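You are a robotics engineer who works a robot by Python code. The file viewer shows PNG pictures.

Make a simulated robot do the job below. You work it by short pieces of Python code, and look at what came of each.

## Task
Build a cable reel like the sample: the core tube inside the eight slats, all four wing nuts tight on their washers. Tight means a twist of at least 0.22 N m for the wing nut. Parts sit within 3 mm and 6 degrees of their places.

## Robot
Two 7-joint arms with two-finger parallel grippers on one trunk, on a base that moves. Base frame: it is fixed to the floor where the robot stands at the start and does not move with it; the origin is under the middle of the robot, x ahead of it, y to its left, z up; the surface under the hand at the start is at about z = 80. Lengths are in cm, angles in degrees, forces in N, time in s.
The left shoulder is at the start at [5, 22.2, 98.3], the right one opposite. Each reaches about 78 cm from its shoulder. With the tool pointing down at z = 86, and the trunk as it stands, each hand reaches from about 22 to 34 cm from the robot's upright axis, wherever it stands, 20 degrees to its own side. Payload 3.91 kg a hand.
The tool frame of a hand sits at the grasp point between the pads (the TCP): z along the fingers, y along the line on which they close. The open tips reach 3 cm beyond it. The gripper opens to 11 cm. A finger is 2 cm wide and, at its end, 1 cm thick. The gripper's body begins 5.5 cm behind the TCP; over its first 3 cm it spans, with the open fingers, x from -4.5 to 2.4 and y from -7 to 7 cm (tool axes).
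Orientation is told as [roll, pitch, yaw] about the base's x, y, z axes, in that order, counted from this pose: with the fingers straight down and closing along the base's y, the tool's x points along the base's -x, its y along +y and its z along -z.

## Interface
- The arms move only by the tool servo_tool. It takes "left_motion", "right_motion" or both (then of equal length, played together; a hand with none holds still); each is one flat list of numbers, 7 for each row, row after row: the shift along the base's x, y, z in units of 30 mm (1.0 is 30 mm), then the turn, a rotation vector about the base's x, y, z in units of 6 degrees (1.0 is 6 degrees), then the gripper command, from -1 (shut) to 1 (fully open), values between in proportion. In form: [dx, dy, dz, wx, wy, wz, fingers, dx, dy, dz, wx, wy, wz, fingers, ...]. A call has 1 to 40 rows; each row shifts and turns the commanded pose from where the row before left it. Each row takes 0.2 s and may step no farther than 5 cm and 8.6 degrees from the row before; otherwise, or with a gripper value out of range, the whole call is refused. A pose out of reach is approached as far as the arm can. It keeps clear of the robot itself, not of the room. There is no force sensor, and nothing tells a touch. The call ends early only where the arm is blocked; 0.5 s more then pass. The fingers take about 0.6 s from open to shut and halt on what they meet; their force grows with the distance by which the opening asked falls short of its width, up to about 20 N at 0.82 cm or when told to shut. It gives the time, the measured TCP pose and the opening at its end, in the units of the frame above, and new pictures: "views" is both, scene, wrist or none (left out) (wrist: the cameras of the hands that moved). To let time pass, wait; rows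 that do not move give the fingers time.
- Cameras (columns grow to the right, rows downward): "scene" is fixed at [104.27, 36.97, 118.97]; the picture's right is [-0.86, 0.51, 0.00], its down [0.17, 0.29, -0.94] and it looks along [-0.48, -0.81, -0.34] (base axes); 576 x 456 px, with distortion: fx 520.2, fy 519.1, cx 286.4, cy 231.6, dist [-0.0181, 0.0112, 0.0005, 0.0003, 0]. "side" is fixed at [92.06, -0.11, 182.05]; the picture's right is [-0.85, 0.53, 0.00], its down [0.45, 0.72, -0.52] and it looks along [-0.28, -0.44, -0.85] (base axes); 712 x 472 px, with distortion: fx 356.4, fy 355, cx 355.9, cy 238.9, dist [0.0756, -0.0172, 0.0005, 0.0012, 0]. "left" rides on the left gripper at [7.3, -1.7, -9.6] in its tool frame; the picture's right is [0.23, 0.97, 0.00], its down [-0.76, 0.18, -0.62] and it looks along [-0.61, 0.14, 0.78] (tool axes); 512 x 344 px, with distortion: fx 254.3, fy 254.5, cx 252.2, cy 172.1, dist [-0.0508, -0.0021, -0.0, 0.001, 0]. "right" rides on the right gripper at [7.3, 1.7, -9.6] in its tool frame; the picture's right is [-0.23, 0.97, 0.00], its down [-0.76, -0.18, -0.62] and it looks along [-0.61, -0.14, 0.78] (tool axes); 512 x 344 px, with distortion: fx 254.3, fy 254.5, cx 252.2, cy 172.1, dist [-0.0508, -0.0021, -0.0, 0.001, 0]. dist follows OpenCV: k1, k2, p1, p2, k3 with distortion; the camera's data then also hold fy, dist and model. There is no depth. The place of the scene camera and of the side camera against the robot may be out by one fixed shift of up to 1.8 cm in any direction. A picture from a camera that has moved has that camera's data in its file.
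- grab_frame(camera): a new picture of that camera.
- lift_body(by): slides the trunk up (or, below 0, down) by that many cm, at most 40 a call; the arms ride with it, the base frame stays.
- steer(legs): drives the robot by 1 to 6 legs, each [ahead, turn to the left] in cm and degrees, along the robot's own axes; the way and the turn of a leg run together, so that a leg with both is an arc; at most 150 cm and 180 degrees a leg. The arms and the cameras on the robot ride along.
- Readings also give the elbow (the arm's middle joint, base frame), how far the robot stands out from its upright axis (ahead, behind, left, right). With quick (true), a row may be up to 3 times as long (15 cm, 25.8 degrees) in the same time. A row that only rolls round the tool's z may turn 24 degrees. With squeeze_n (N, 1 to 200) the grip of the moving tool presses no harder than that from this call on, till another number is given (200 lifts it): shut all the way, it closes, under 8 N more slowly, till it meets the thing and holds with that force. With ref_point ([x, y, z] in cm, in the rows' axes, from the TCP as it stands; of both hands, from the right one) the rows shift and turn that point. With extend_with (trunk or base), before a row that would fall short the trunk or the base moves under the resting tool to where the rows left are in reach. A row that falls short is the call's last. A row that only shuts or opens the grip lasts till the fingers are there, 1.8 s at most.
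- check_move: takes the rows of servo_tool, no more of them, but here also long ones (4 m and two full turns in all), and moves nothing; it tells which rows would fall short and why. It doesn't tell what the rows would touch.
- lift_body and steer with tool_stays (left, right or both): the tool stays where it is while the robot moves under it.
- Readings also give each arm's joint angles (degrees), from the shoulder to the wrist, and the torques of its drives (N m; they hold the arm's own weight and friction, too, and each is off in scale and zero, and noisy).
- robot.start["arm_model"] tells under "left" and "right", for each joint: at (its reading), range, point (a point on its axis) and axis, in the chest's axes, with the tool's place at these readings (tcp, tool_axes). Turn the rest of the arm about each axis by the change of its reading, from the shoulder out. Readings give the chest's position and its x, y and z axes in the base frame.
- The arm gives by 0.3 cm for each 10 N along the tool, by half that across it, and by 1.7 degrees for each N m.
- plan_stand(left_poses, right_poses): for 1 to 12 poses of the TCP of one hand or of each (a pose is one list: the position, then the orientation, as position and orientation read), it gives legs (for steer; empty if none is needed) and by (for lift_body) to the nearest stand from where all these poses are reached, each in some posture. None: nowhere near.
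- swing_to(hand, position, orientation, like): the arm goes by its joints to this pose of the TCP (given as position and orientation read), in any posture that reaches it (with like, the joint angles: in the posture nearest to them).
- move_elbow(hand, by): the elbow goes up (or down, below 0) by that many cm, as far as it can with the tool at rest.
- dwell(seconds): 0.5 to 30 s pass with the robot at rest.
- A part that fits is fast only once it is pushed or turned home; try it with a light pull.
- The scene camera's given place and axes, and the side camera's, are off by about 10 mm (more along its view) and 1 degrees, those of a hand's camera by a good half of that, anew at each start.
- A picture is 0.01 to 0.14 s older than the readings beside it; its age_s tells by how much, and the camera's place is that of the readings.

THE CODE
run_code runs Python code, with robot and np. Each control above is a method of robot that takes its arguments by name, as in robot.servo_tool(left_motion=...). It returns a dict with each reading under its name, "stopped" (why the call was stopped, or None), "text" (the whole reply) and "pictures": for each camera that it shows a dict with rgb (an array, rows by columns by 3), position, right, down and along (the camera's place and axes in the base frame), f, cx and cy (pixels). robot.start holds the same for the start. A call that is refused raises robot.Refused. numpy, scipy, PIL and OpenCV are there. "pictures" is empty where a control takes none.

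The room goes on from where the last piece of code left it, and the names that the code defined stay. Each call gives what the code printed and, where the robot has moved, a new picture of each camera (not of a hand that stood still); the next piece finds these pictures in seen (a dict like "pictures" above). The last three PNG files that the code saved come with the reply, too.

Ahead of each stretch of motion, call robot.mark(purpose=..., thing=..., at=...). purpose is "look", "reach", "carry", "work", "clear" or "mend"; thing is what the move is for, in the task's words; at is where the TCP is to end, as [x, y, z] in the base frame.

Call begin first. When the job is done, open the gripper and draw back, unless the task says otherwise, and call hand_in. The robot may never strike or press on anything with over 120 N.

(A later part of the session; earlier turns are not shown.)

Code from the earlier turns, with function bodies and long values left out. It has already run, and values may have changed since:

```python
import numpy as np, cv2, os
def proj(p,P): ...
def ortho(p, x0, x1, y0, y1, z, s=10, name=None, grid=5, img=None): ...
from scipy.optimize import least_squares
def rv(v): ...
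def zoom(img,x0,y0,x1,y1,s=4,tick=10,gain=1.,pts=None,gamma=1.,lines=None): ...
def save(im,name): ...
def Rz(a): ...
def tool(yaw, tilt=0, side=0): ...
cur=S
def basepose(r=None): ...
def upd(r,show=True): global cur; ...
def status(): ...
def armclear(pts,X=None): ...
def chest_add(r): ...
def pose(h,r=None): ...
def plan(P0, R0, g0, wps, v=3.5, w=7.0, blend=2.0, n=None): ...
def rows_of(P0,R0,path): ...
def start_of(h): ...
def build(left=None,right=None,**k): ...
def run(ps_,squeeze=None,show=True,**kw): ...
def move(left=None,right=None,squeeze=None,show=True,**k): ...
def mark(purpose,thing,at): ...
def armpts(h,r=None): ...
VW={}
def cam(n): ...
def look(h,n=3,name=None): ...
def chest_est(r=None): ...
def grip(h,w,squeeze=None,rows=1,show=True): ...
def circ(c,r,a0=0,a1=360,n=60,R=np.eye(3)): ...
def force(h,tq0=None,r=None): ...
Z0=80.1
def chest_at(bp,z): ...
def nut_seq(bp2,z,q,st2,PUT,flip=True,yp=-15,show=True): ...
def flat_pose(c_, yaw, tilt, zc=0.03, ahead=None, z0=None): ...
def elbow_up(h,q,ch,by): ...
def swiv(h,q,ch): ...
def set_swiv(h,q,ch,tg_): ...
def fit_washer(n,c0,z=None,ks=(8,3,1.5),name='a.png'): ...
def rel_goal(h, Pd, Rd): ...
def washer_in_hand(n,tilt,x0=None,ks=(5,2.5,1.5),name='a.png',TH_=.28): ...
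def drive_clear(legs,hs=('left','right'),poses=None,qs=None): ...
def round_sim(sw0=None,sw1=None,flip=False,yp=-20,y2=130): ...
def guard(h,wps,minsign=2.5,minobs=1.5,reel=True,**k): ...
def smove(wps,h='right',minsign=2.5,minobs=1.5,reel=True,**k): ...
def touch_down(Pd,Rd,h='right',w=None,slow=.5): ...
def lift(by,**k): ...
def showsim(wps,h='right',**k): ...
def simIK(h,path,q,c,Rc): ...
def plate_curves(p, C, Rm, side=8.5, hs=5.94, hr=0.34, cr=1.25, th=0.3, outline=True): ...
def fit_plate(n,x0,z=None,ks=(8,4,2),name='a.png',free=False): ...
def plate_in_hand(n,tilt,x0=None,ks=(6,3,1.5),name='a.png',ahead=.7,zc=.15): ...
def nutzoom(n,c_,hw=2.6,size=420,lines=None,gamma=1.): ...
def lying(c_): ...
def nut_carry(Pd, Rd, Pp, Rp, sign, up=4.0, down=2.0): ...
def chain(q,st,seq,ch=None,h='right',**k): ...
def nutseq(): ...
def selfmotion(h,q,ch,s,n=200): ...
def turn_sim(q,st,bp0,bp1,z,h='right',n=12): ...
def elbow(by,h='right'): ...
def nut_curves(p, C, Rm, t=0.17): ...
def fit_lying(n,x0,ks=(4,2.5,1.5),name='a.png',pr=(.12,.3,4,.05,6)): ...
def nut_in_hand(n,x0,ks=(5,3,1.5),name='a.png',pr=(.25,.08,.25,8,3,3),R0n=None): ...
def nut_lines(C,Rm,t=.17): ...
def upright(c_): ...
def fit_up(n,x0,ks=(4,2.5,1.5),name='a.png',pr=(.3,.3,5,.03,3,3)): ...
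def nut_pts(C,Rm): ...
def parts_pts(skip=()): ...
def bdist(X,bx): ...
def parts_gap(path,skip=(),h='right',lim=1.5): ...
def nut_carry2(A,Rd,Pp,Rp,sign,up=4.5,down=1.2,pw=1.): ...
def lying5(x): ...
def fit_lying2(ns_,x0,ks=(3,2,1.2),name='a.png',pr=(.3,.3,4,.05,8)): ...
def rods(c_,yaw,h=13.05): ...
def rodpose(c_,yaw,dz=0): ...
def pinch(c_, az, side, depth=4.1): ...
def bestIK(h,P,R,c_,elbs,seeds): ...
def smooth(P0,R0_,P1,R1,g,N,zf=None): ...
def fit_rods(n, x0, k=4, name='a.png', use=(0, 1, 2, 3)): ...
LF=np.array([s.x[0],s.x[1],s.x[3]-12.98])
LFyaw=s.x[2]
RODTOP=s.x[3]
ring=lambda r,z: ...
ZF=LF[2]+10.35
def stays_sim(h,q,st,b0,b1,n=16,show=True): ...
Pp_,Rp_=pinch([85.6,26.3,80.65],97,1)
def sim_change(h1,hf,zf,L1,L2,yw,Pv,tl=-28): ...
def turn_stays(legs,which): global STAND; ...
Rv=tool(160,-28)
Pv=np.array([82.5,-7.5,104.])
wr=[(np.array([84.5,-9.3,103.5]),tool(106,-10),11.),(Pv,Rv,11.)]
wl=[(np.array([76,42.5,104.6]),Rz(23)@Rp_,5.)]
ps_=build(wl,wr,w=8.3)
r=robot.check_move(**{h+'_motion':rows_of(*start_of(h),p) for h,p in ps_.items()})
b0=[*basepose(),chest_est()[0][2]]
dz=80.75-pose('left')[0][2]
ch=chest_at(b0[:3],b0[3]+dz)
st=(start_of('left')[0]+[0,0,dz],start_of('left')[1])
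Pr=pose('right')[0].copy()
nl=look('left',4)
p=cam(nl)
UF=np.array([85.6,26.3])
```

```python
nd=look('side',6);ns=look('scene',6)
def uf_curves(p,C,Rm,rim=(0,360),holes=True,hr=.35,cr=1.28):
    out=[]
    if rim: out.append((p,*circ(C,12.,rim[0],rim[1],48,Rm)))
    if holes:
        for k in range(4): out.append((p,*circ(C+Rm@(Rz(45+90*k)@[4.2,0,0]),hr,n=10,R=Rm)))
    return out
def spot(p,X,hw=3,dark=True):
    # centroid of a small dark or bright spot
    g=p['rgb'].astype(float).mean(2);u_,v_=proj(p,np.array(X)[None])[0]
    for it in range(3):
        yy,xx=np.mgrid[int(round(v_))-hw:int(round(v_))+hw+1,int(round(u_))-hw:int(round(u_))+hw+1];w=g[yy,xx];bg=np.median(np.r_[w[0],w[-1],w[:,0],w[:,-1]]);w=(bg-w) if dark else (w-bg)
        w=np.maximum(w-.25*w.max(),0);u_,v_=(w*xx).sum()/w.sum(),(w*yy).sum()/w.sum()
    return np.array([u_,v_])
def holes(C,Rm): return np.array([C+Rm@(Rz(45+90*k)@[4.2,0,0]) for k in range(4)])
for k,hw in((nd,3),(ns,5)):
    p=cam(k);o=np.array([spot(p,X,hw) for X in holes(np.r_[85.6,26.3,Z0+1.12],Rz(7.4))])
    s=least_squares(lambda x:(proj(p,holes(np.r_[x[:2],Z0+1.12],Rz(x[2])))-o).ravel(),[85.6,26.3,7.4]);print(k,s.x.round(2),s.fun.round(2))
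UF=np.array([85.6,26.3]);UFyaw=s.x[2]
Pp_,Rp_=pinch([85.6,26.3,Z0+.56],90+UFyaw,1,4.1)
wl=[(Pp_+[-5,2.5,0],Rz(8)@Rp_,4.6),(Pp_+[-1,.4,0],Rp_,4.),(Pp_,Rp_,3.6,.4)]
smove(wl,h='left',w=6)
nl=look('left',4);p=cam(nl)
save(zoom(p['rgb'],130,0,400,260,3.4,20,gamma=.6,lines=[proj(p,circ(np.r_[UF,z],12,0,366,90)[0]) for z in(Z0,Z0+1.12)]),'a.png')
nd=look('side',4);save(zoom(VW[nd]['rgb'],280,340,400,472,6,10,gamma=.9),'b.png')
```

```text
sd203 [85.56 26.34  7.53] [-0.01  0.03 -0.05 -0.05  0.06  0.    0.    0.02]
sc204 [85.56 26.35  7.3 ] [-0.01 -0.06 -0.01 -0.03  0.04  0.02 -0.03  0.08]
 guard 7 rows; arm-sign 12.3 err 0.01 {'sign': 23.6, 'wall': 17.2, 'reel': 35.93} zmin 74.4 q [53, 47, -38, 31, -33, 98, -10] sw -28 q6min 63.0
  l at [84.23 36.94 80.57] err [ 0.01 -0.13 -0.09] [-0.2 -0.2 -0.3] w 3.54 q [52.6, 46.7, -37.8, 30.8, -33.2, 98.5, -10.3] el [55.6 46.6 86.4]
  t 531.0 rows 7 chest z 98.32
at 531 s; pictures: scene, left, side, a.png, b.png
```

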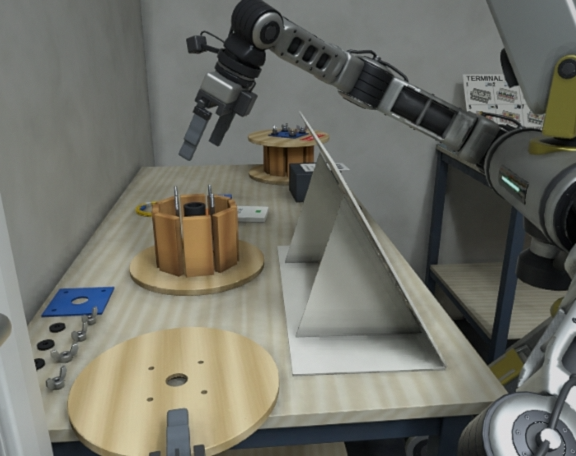

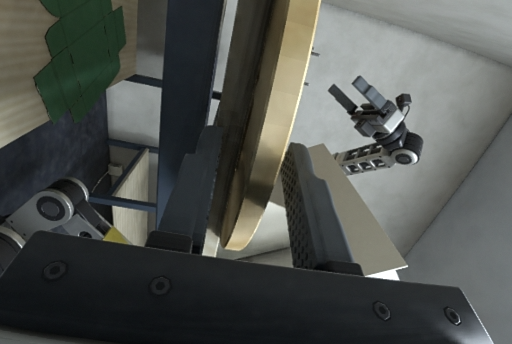

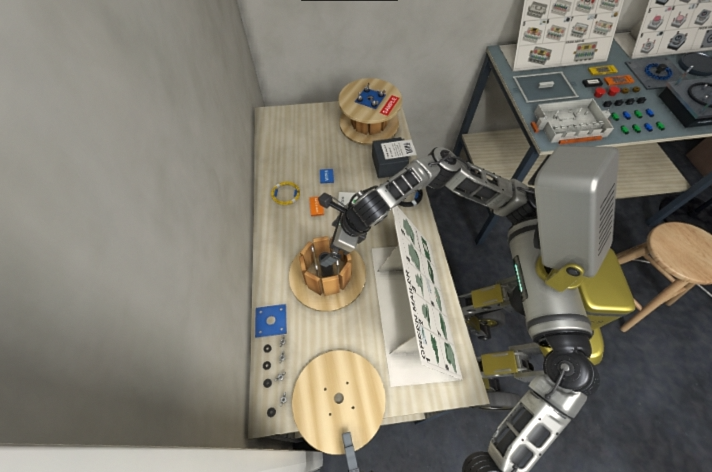

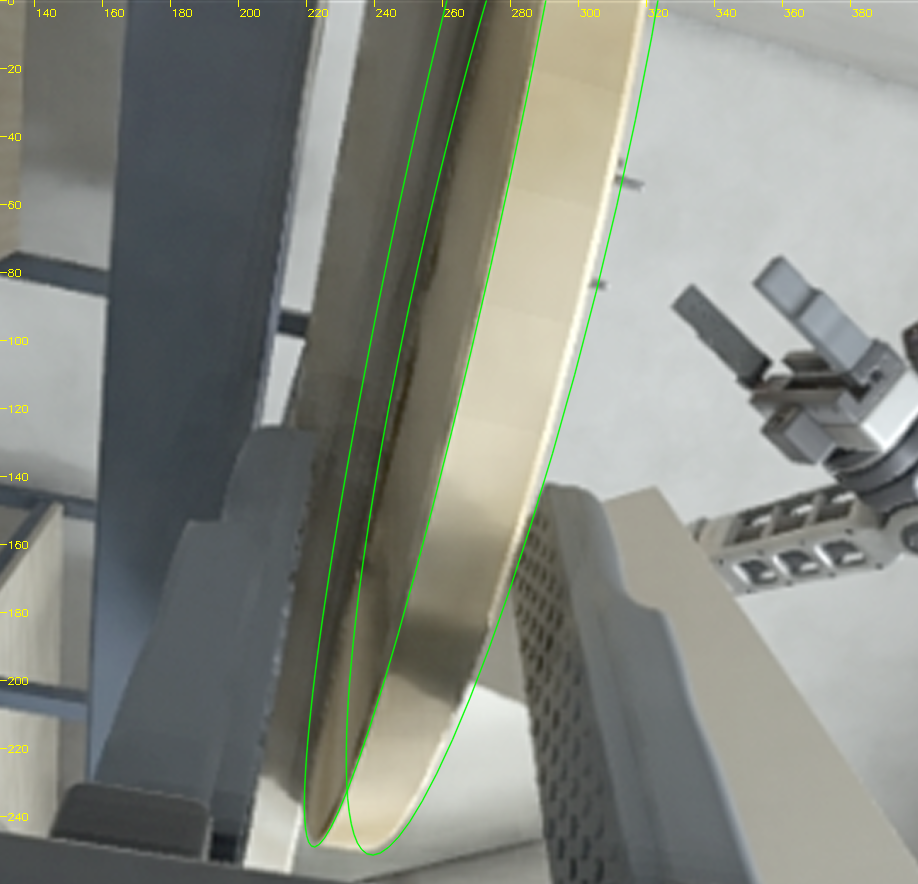

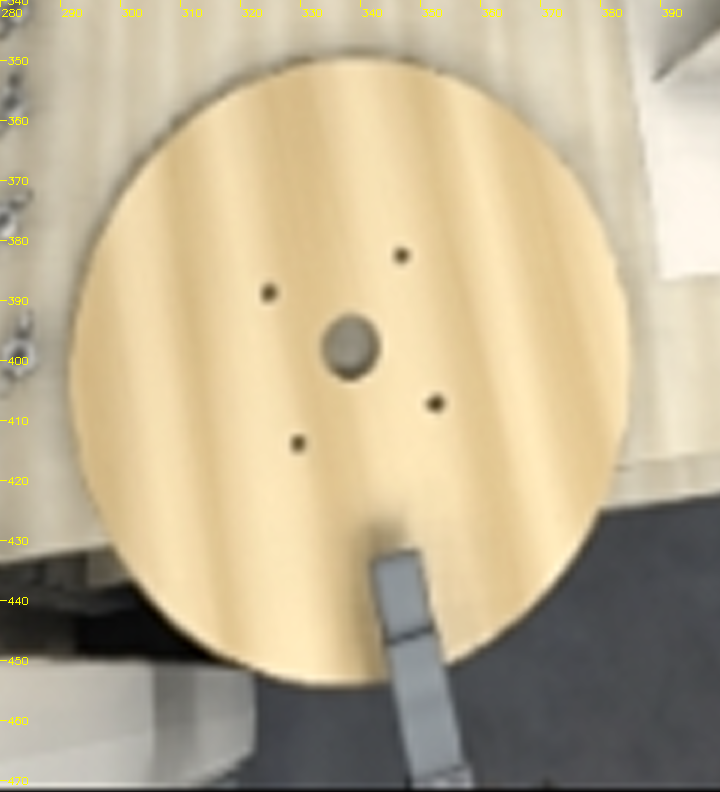

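```python
UF=np.array([85.56,26.345]);UFyaw=7.4
grip('left',0,squeeze=8);w_=grip('left',0,squeeze=200,rows=3)
assert .7<w_<1.25
nl0=look('left',4);nd0=look('side',6);ns0=look('scene',6);PL0,RL0=pose('left');tq0=np.array(cur['left_joint torques'])
def fit_holes(ks,x0,tilt=False,show=True,hws={'sd':3,'sc':5,'right':7}):
    ps=[cam(k) for k in ks];x0=np.array(x0,float);f=lambda x:holes(x[:3],rv(np.radians([x[4],x[5],0]))@Rz(x[3]))
    x0=np.r_[x0,np.zeros(6-len(x0))];O=[np.array([spot(p,X,hws[VW[k]['cam']]) for X in f(x0)]) for p,k in zip(ps,ks)]
    s=least_squares(lambda x:np.r_[np.concatenate([(proj(p,f(x))-o).ravel() for p,o in zip(ps,O)])/.08,(x[4:]-x0[4:])/(3 if tilt else .01)],x0)
    if show: print('  holes',s.x.round(2),'rms px',(np.sqrt(np.mean(s.fun[:-2]**2))*.08).round(2))
    return s.x
xa=fit_holes([nd0,ns0],[*UF,Z0+1.1,7.4])
mark('carry','upper flange',pinch([LF[0],LF[1],ZF],97,1)[0])
P0,R0_=start_of('left');move(left=[(P0+[0,0,.6],None,None,.1),(P0+[0,0,1.6],None,None,.2)])
nl=look('left',4);nd=look('side',6);ns=look('scene',6);print(force('left',tq0)[0])
xb=fit_holes([nd,ns],xa[:4]+[0,0,1.35,0],tilt=True)
save(np.hstack([zoom(VW[k]['rgb'],170,0,350,260,3.2,20,gamma=.6) for k in(nl0,nl)]),'a.png')
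```

```text
grip left 1.19 t 532.6 err [ 0.05 -0.08 -0.02]
  grip left 1.18 t 533.3 err [ 0.05 -0.05 -0.06]
  holes [85.56 26.34 81.21  7.35 -0.   -0.  ] rms px 0.05
  l at [84.32 37.03 81.99] err [ 0.1  -0.03 -0.27] [ 0.2  0.2 -0.2] w 1.18 q [52.6, 48.4, -37.5, 34.3, -32.8, 97.0, -7.6] el [55.  47.5 87. ]
  t 535.1 rows 6 chest z 98.32
[-1.5  0.9 -6.7]
  holes [85.64 26.39 82.53  7.47  0.17  0.05] rms px 0.04
at 535 s; pictures: scene, left, side, a.png
```

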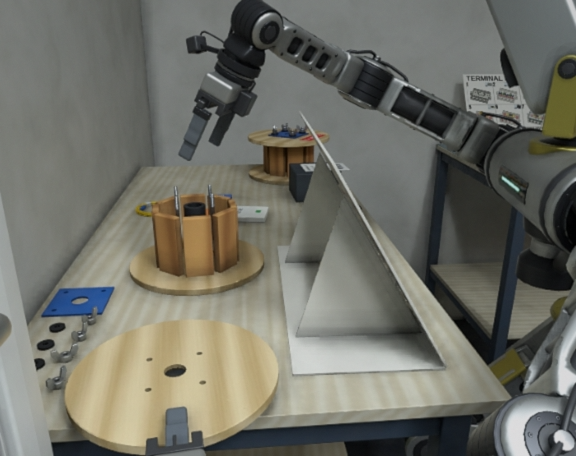

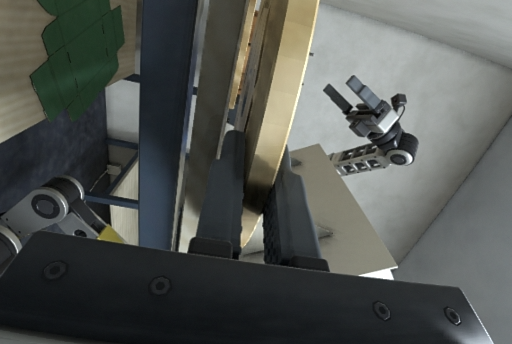

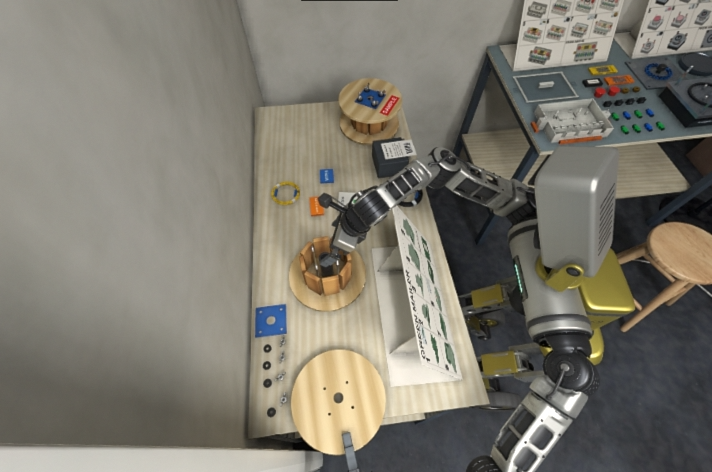

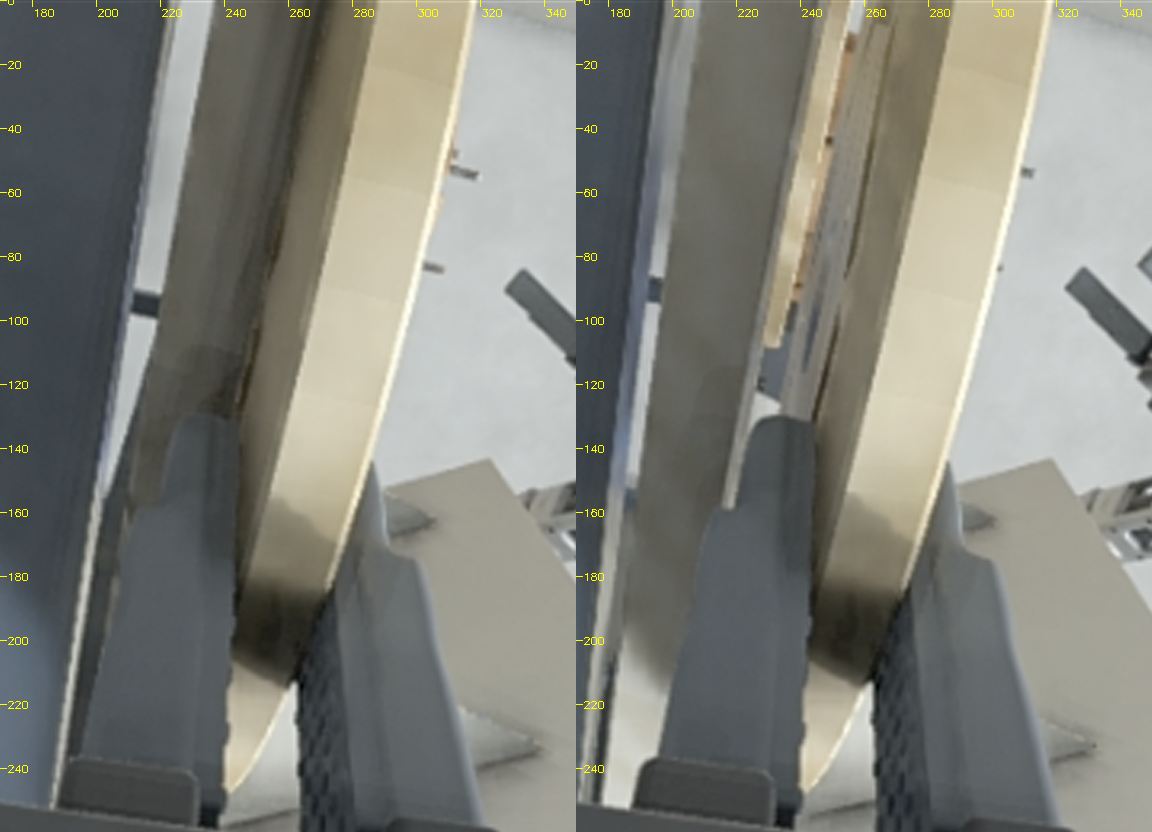

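```python
P,R=pose('left');CU,RU=R.T@(xb[:3]-P),R.T@rv(np.radians([xb[4],xb[5],0]))@Rz(xb[3]);print(CU.round(2));UT=1.2
nl=look('left',10);p=cam(nl)
def under_curves(p,C,Rm):
    Cb=C-Rm[:,2]*UT;az=np.degrees(np.arctan2(*(Rm.T@(p['position']-C))[:2][::-1]))
    return [(p,*circ(Cb,12,az-22,az+40,24,Rm)),(p,*circ(C,12,az-22,az+35,24,Rm))]
im=p['rgb'];M=cv2.getRotationMatrix2D((256,90),12.5,1);rot=cv2.warpAffine(im,M,(512,344),flags=cv2.INTER_CUBIC)
crop=rot[0:190,225:300];crop=cv2.resize(crop,(75*14,190*4),interpolation=cv2.INTER_CUBIC);save((np.clip(crop/255.*1.3,0,1)**.7*255).astype(np.uint8),'a.png')
o=ortho(p,73,98,14,39,xb[2]-UT,34,grid=5);save((np.clip(o/255.*1.3,0,1)**.7*255).astype(np.uint8),'b.png')
```

```text
[-0.01  0.58 10.72]
at 535 s; pictures: a.png, b.png
```

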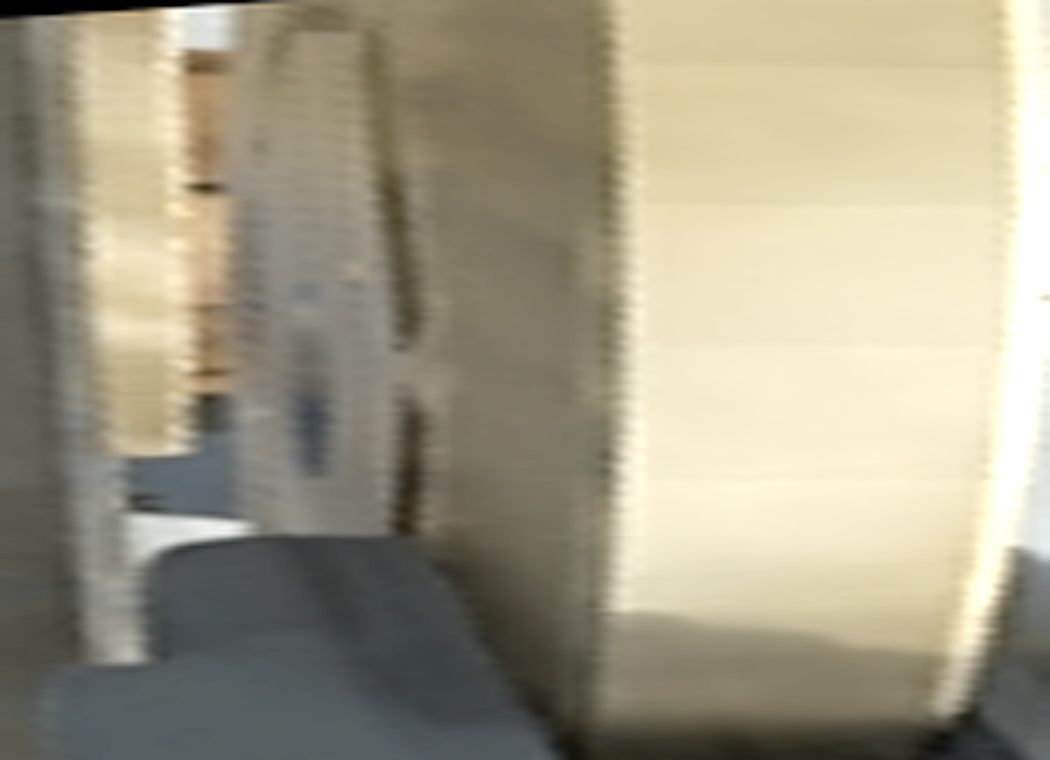

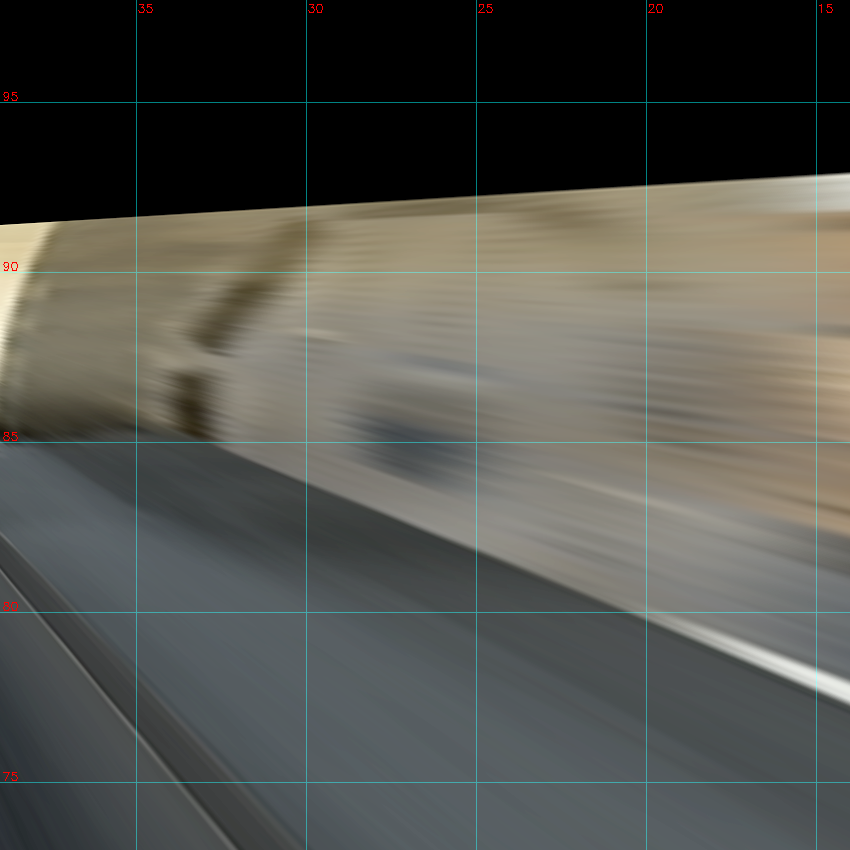

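```python
r=upd(robot.dwell(seconds=.5),False);chest_add(r)
nr0=look('right',12);p=cam(nr0);nd0=look('side',10);ns0=look('scene',10);print(nr0,nd0,ns0,p['position'].round(2))
uv=fit_rods(nr0,[LF[0],LF[1],LFyaw,RODTOP]);print(uv.round(1))
sl=[np.array([LF+[0,0,10.3]+Rz(LFyaw+45*k)@[6.5+a*.6,b*2.27,0] for a,b in((-1,-1),(1,-1),(1,1),(-1,1),(-1,-1))]) for k in range(8)]
save(zoom(p['rgb'],180,0,370,190,5.5,10,gamma=.8,lines=[proj(p,l) for l in sl]),'b.png')
```

```text
R214 sd215 sc216 [ 83.17  -9.35 114.94]
[[214.2  89. ]
 [259.6 146.9]
 [319.4 100. ]
 [272.4  38.1]]
at 536 s; pictures: scene, side, a.png, b.png
```

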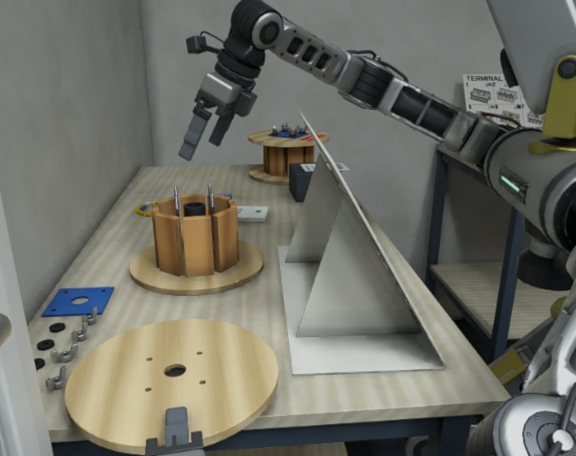

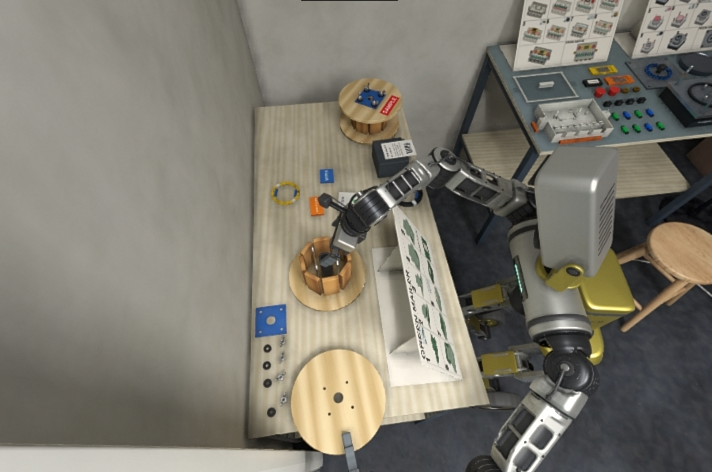

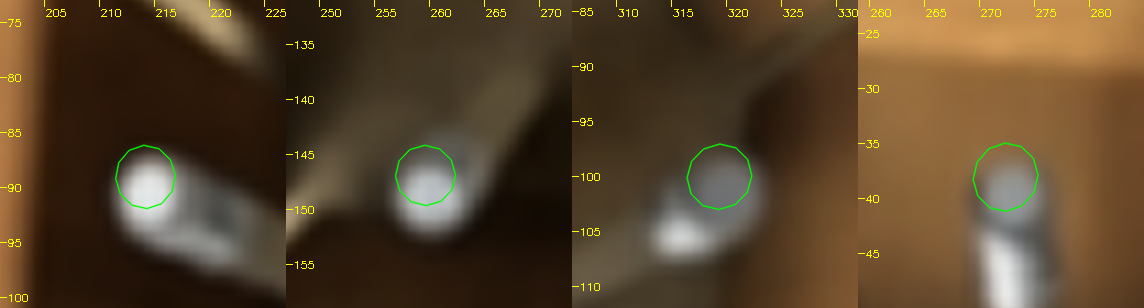

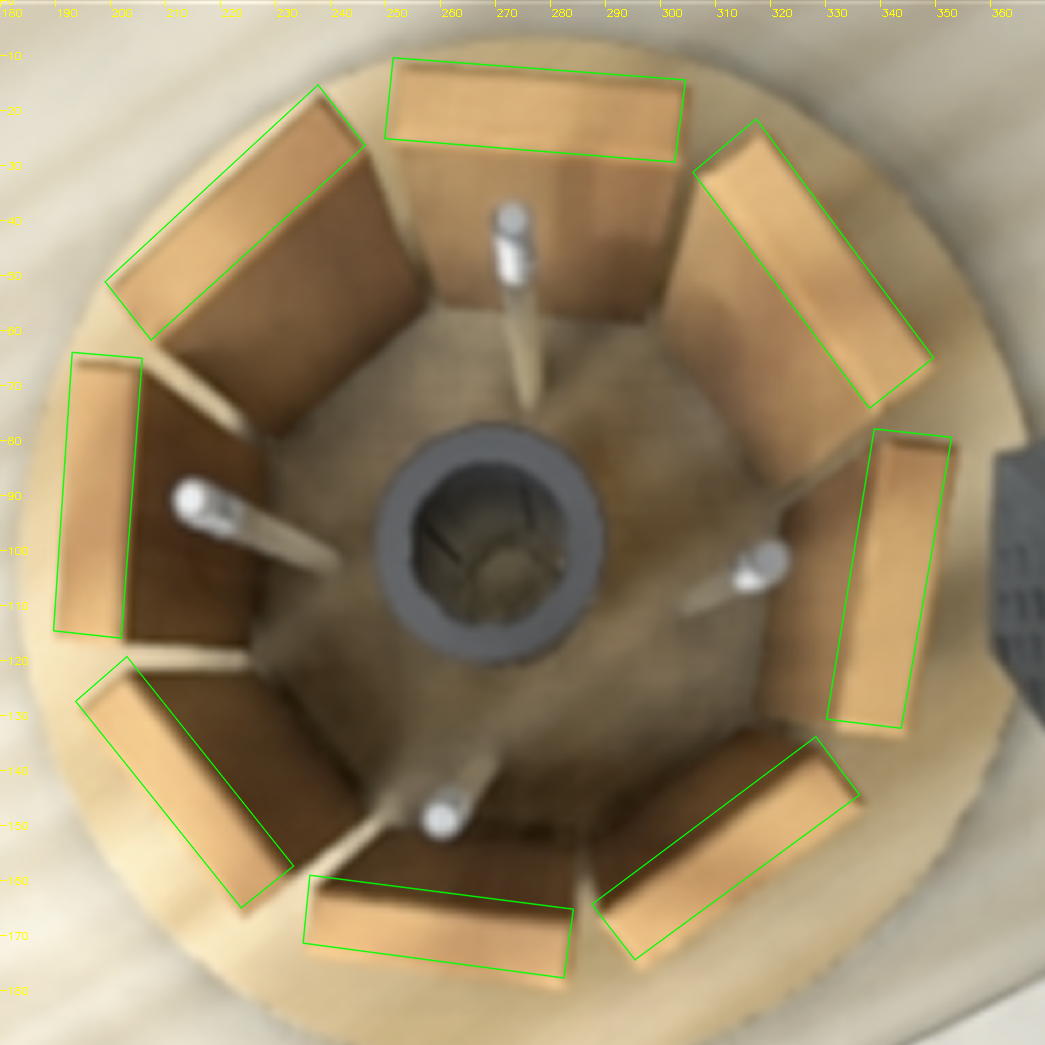

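```python
ow=np.array([(214.6,90.5),(259.9,148.6),(319.9,101.6),(272.9,39.6)]);p=cam(nr0)
s=least_squares(lambda x:(proj(p,rods([x[0],x[1],x[3]-13],x[2],13))-ow).ravel(),[85.6,-9.3,7,94.1]);print(s.x.round(2),s.fun.round(1));XR=s.x.copy()
def uf_goal(C,yaw,tilt=(0,0)):
    Rm=rv(np.radians([*tilt,0]))@Rz(yaw);R=Rm@RU.T;return np.array(C)-R@CU,R
Ph,Rh=uf_goal([LF[0],LF[1],RODTOP+UT+.8],LFyaw);Pg,Rg=rel_goal('left',Ph,Rh);P0,R0_=start_of('left');print(P0.round(1),Pg.round(1))
wl=[(P0+[0,-1.5,3],None,None,.6),(np.r_[Pg[0],P0[1]-10,Pg[2]+.3],Rg,None,.8),(Pg+[0,14,.5],Rg,None,.8),(Pg+[0,2,.2],Rg,None,.7),(Pg,Rg,None,.4)]
guard('left',wl,reel=False,blend=3);path=plan(P0,R0_,0,wl,blend=3)
print([(round(P[1]-10.65,1),round(P[2]-.6,1)) for P,R,g in path])
smove(wl,h='left',reel=False,blend=3)
nr=look('right',10);nd=look('side',8);ns=look('scene',8);nl=look('left',6);print(nr,nd,ns,nl,armclear(armpts('left')))
P,R=pose('left');C=P+R@CU;print(C.round(2))
xh=fit_holes([nr],[*C,LFyaw]);xf=fit_holes([nd,ns],[*C,LFyaw])
p=cam(nr);save(zoom(p['rgb'],180,0,370,190,5.5,10,gamma=1.2,pts=proj(p,rods([XR[0],XR[1],xh[2]-13],XR[2],13))),'a.png')
save(zoom(VW[nl]['rgb'],130,0,400,260,3.4,20,gamma=.7),'b.png')
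```

```text
[85.54 -9.3   6.87 94.18] [-0.1  0.   0.1 -0.1 -0.   0.1 -0.  -0. ]
[84.2 37.1 82.3] [84.3  1.4 95.8]
 guard 21 rows; arm-sign 5.1 err 0.01 {'sign': 13.7, 'wall': 15.8} zmin 76.3 q [65, 30, -52, 76, -48, 43, 26] sw -33 q6min 43.0
[(np.float64(26.2), np.float64(82.0)), (np.float64(25.8), np.float64(82.9)), (np.float64(24.8), np.float64(84.4)), (np.float64(23.5), np.float64(86.4)), (np.float64(22.0), np.float64(88.4)), (np.float64(20.3), np.float64(90.5)), (np.float64(18.7), np.float64(92.6)), (np.float64(16.8), np.float64(94.2)), (np.float64(14.7), np.float64(95.2)), (np.float64(12.2), np.float64(95.6)), (np.float64(9.5), np.float64(95.7)), (np.float64(6.9), np.float64(95.7)), (np.float64(4.4), np.float64(95.7)), (np.float64(2.0), np.float64(95.7)), (np.float64(-0.3), np.float64(95.6)), (np.float64(-2.6), np.float64(95.5)), (np.float64(-4.9), np.float64(95.5)), (np.float64(-6.8), np.float64(95.4)), (np.float64(-8.2), np.float64(95.3)), (np.float64(-9.0), np.float64(95.3)), (np.float64(-9.2), np.float64(95.2))]
 guard 21 rows; arm-sign 5.1 err 0.01 {'sign': 13.7, 'wall': 15.8} zmin 76.3 q [65, 30, -52, 76, -48, 43, 26] sw -33 q6min 43.0
  l at [84.21  1.28 95.63] err [-0.12 -0.15 -0.2 ] [-0.1 -0.1 -0.1] w 1.18 q [64.4, 29.5, -51.3, 76.4, -48.3, 42.5, 25.8] el [60.8 38.2 87.9]
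  t 540.7 rows 21 chest z 98.32
R217 sd218 sc219 L220 5.0
[85.46 -9.36 96.26]
  holes [85.48 -9.38 96.21  6.95 -0.   -0.  ] rms px 0.08
  holes [85.18 -9.52 96.3   6.33  0.04  0.04] rms px 2.73
at 541 s; pictures: scene, left, side, a.png, b.png
```

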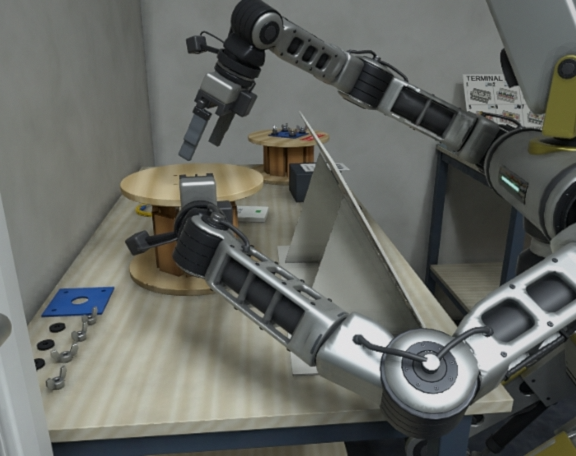

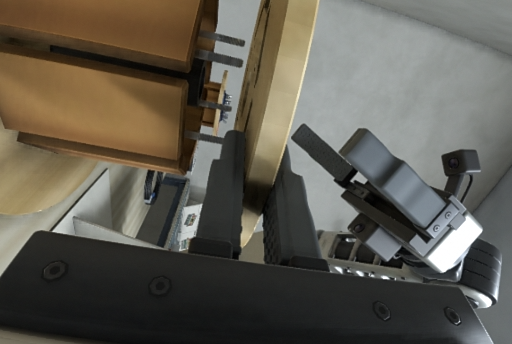

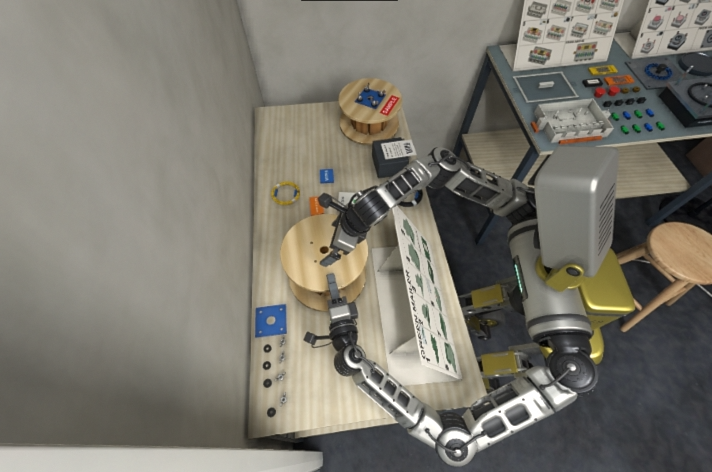

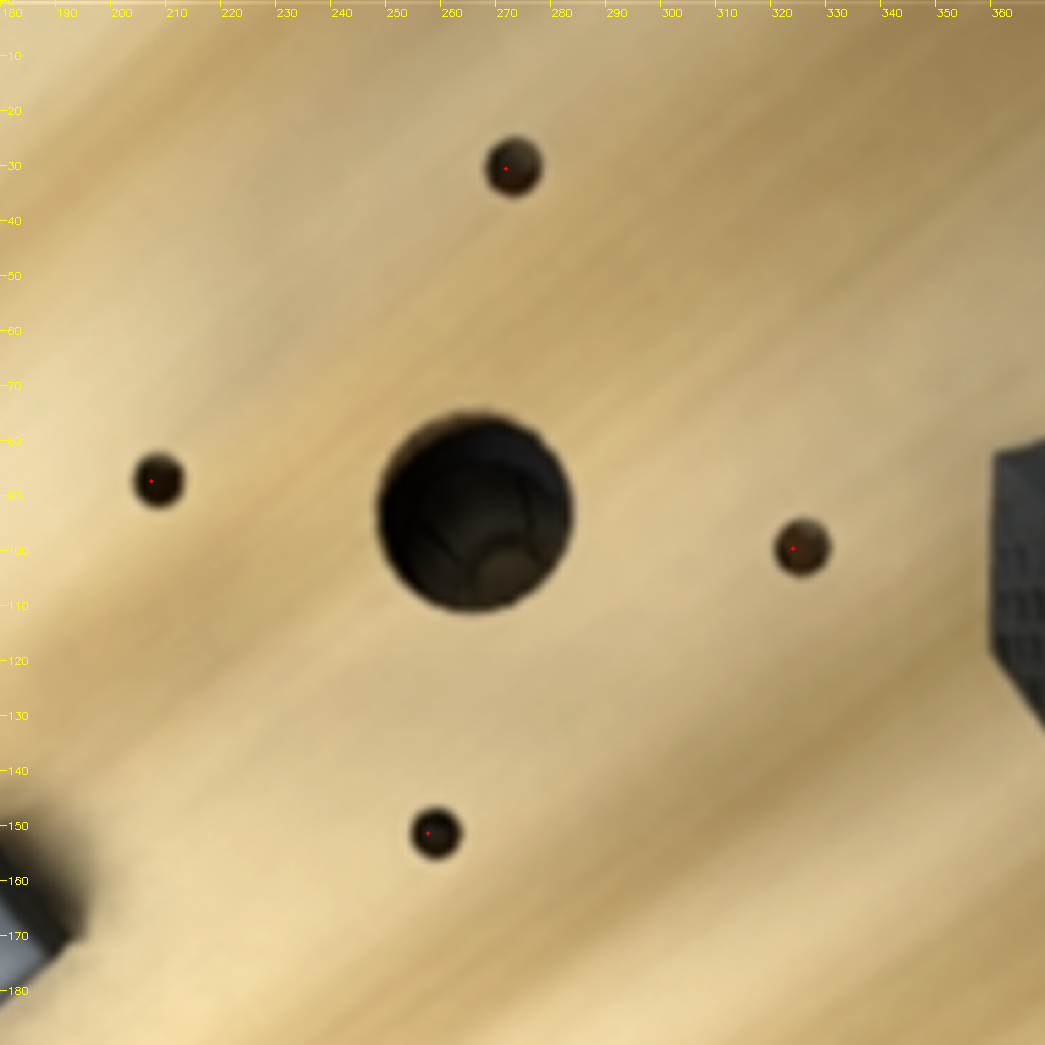

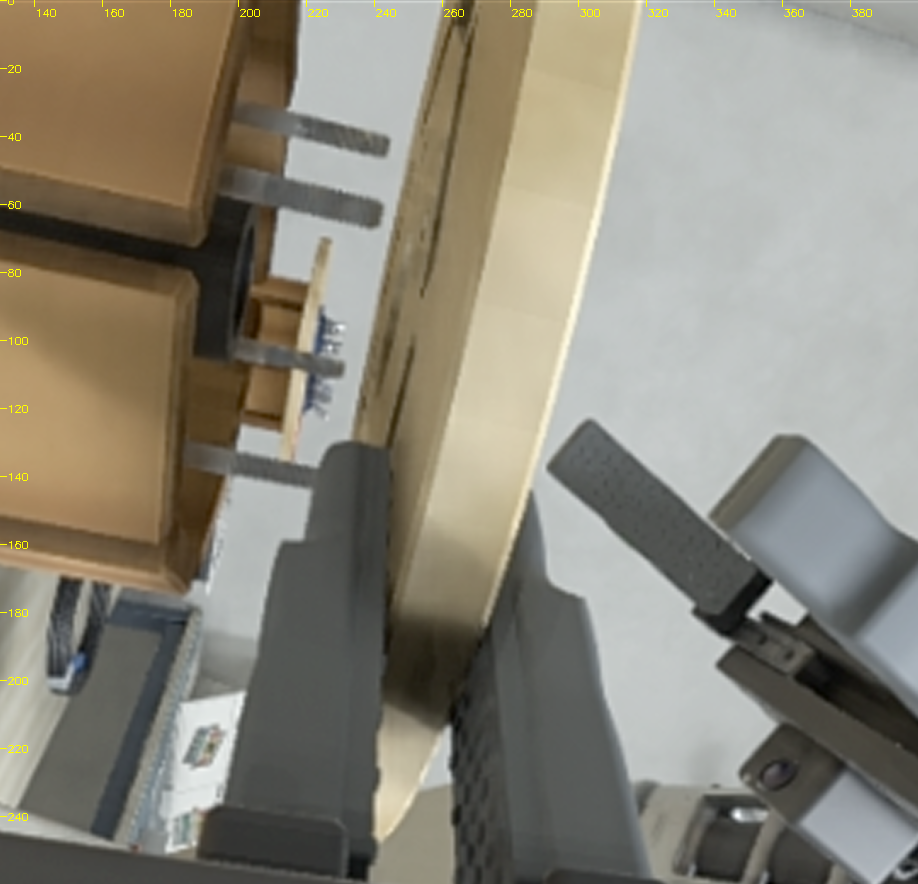

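```python
def bgshift(a,b,boxes=((95,5,165,85),(420,0,511,100))):
    o=[]
    for x0,y0,x1,y1 in boxes:
        A,Bm=[cv2.cvtColor(VW[k]['rgb'],cv2.COLOR_RGB2GRAY)[y0:y1,x0:x1].astype(np.float32) for k in(a,b)];W=np.eye(2,3,dtype=np.float32)
        try: cv2.findTransformECC(A,Bm,W,cv2.MOTION_TRANSLATION,(3,50,1e-5));o.append(W[:,2].round(2))
        except Exception as e: o.append(None)
    return o
def overhead(zguess,show=True):
    nr=look('right',10);d=(VW[nr]['P']-VW[nr0]['P']).round(2);VW[nr]['P'],VW[nr]['R']=VW[nr0]['P'],VW[nr0]['R']
    P,R=pose('left');C=P+R@CU;xh=fit_holes([nr],[*C[:2],zguess or C[2],LFyaw],show=False)
    print(nr,'holes',xh[:4].round(2),'minus rods',(xh[[0,1,3]]-XR[:3]).round(2),'gap',(xh[2]-UT-XR[3]).round(2),'arm says',C.round(2),'bg',bgshift(nr0,nr,((60,0,115,60),(440,0,511,100))),d)
    p=cam(nr)
    if show: save(zoom(p['rgb'],180,0,370,190,5,10,gamma=1.,pts=proj(p,rods([XR[0],XR[1],xh[2]-13],XR[2],13))),'a.png')
    return xh
xh=overhead(None,False)
P0,R0_=start_of('left');d=np.r_[XR[:2]-xh[:2],XR[3]+UT+.2-xh[2]];print(d.round(2))
move(left=[(P0+[d[0],d[1],d[2]*.5],None,None,.08),(P0+d,None,None,.06)])
xh=overhead(None);tqL=np.array(cur['left_joint torques'])
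nl=look('left',6);save(zoom(VW[nl]['rgb'],170,10,300,160,6,10,gamma=.7),'b.png')
```

```text
R221 holes [85.47 -9.38 96.19  6.95] minus rods [-0.07 -0.08  0.07] gap 0.81 arm says [85.46 -9.36 96.26] bg [array([-0.05,  0.12], dtype=float32), array([ 0.77, -0.13], dtype=float32)] [ 0.01 -0.    0.02]
[ 0.07  0.08 -0.61]
  l at [84.36  1.44 95.08] err [-0.05 -0.08 -0.14] [-0.2  0.1 -0.1] w 1.18 q [63.7, 29.4, -51.0, 75.9, -48.0, 42.9, 24.9] el [60.6 38.1 87.8]
  t 542.1 rows 5 chest z 98.32
R222 holes [85.61 -9.25 95.68  6.99] minus rods [0.07 0.05 0.12] gap 0.3 arm says [85.6  -9.21 95.71] bg [array([-0.02,  0.09], dtype=float32), array([ 0.41, -0.1 ], dtype=float32)] [ 0.02 -0.    0.05]
at 542 s; pictures: scene, left, side, a.png, b.png
```

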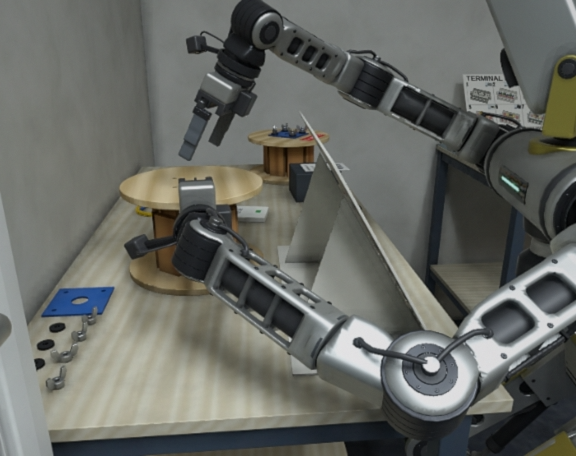

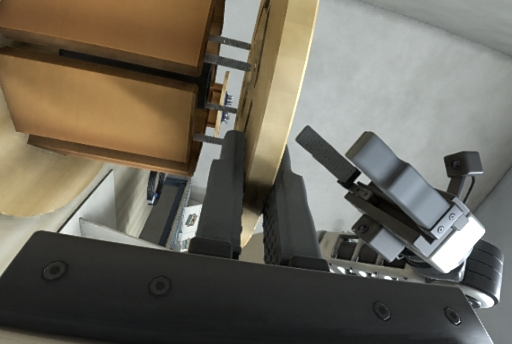

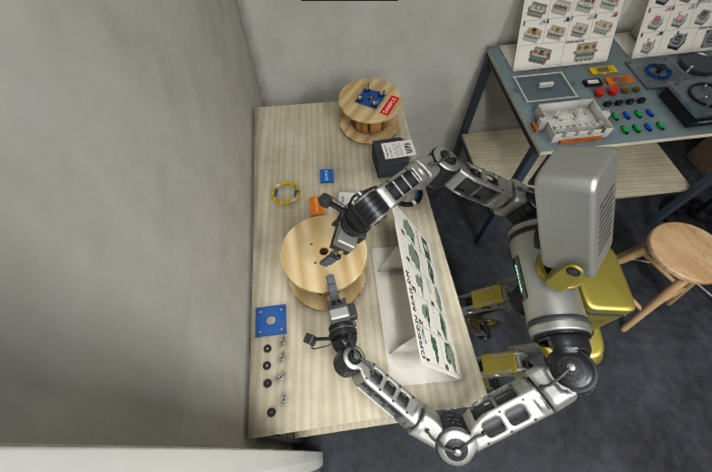

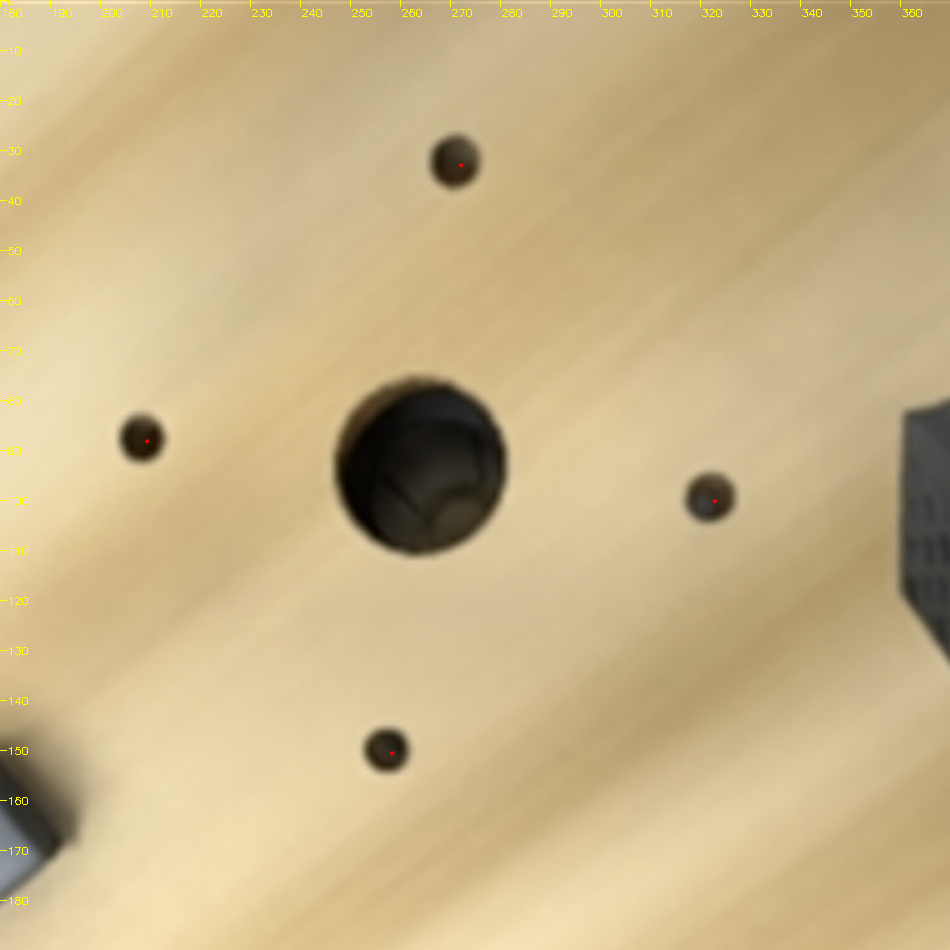

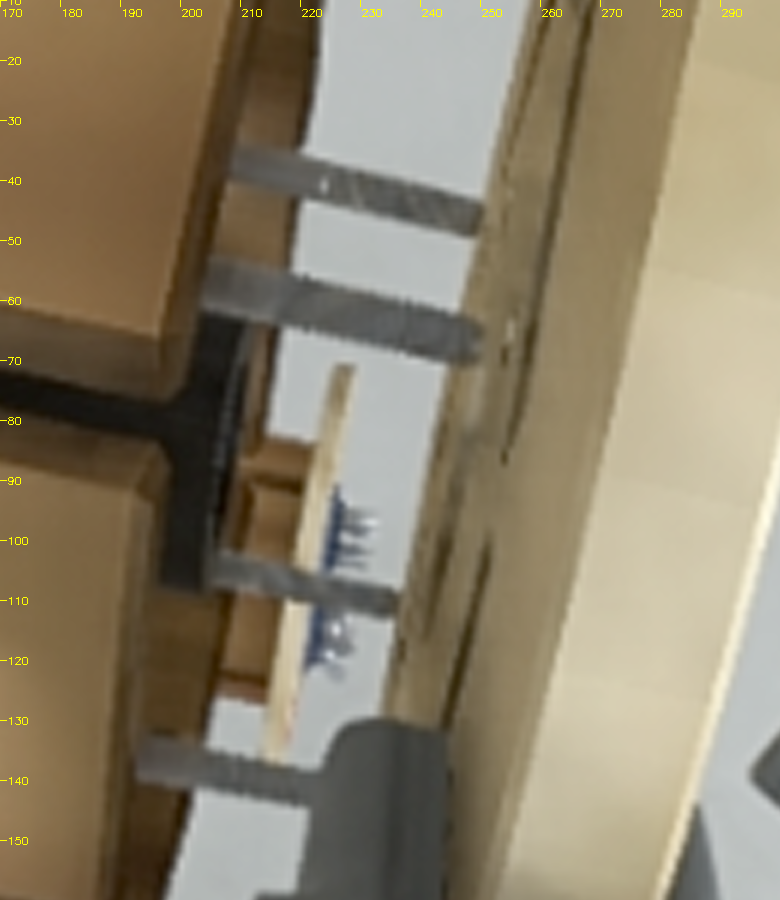

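```python
P0,R0_=start_of('left');d=np.r_[(XR[:2]-xh[:2])*.8,0]
move(left=[(P0+d+[0,0,-.1],None,None,.03),(P0+d+[0,0,-.95],None,None,.045)])
print('F',force('left',tqL)[0]);xh=overhead(None)
nl=look('left',6);save(zoom(VW[nl]['rgb'],170,10,300,160,6,10,gamma=.7),'b.png')
```

```text
l at [84.36  1.41 94.14] err [ 0.01 -0.07 -0.13] [-0.1  0.  -0.1] w 1.18 q [62.6, 29.2, -50.8, 75.7, -47.9, 42.9, 23.6] el [60.2 38.3 86.8]
  t 544.0 rows 9 chest z 98.32
F [ 1.2 -0.9  0.6]
R224 holes [85.58 -9.33 94.86  6.81] minus rods [ 0.04 -0.03 -0.06] gap -0.52 arm says [85.61 -9.24 94.77] bg [array([0.01, 0.04], dtype=float32), array([ 0.37, -0.1 ], dtype=float32)] [ 0.02 -0.01  0.01]
at 544 s; pictures: scene, left, side, a.png, b.png
```

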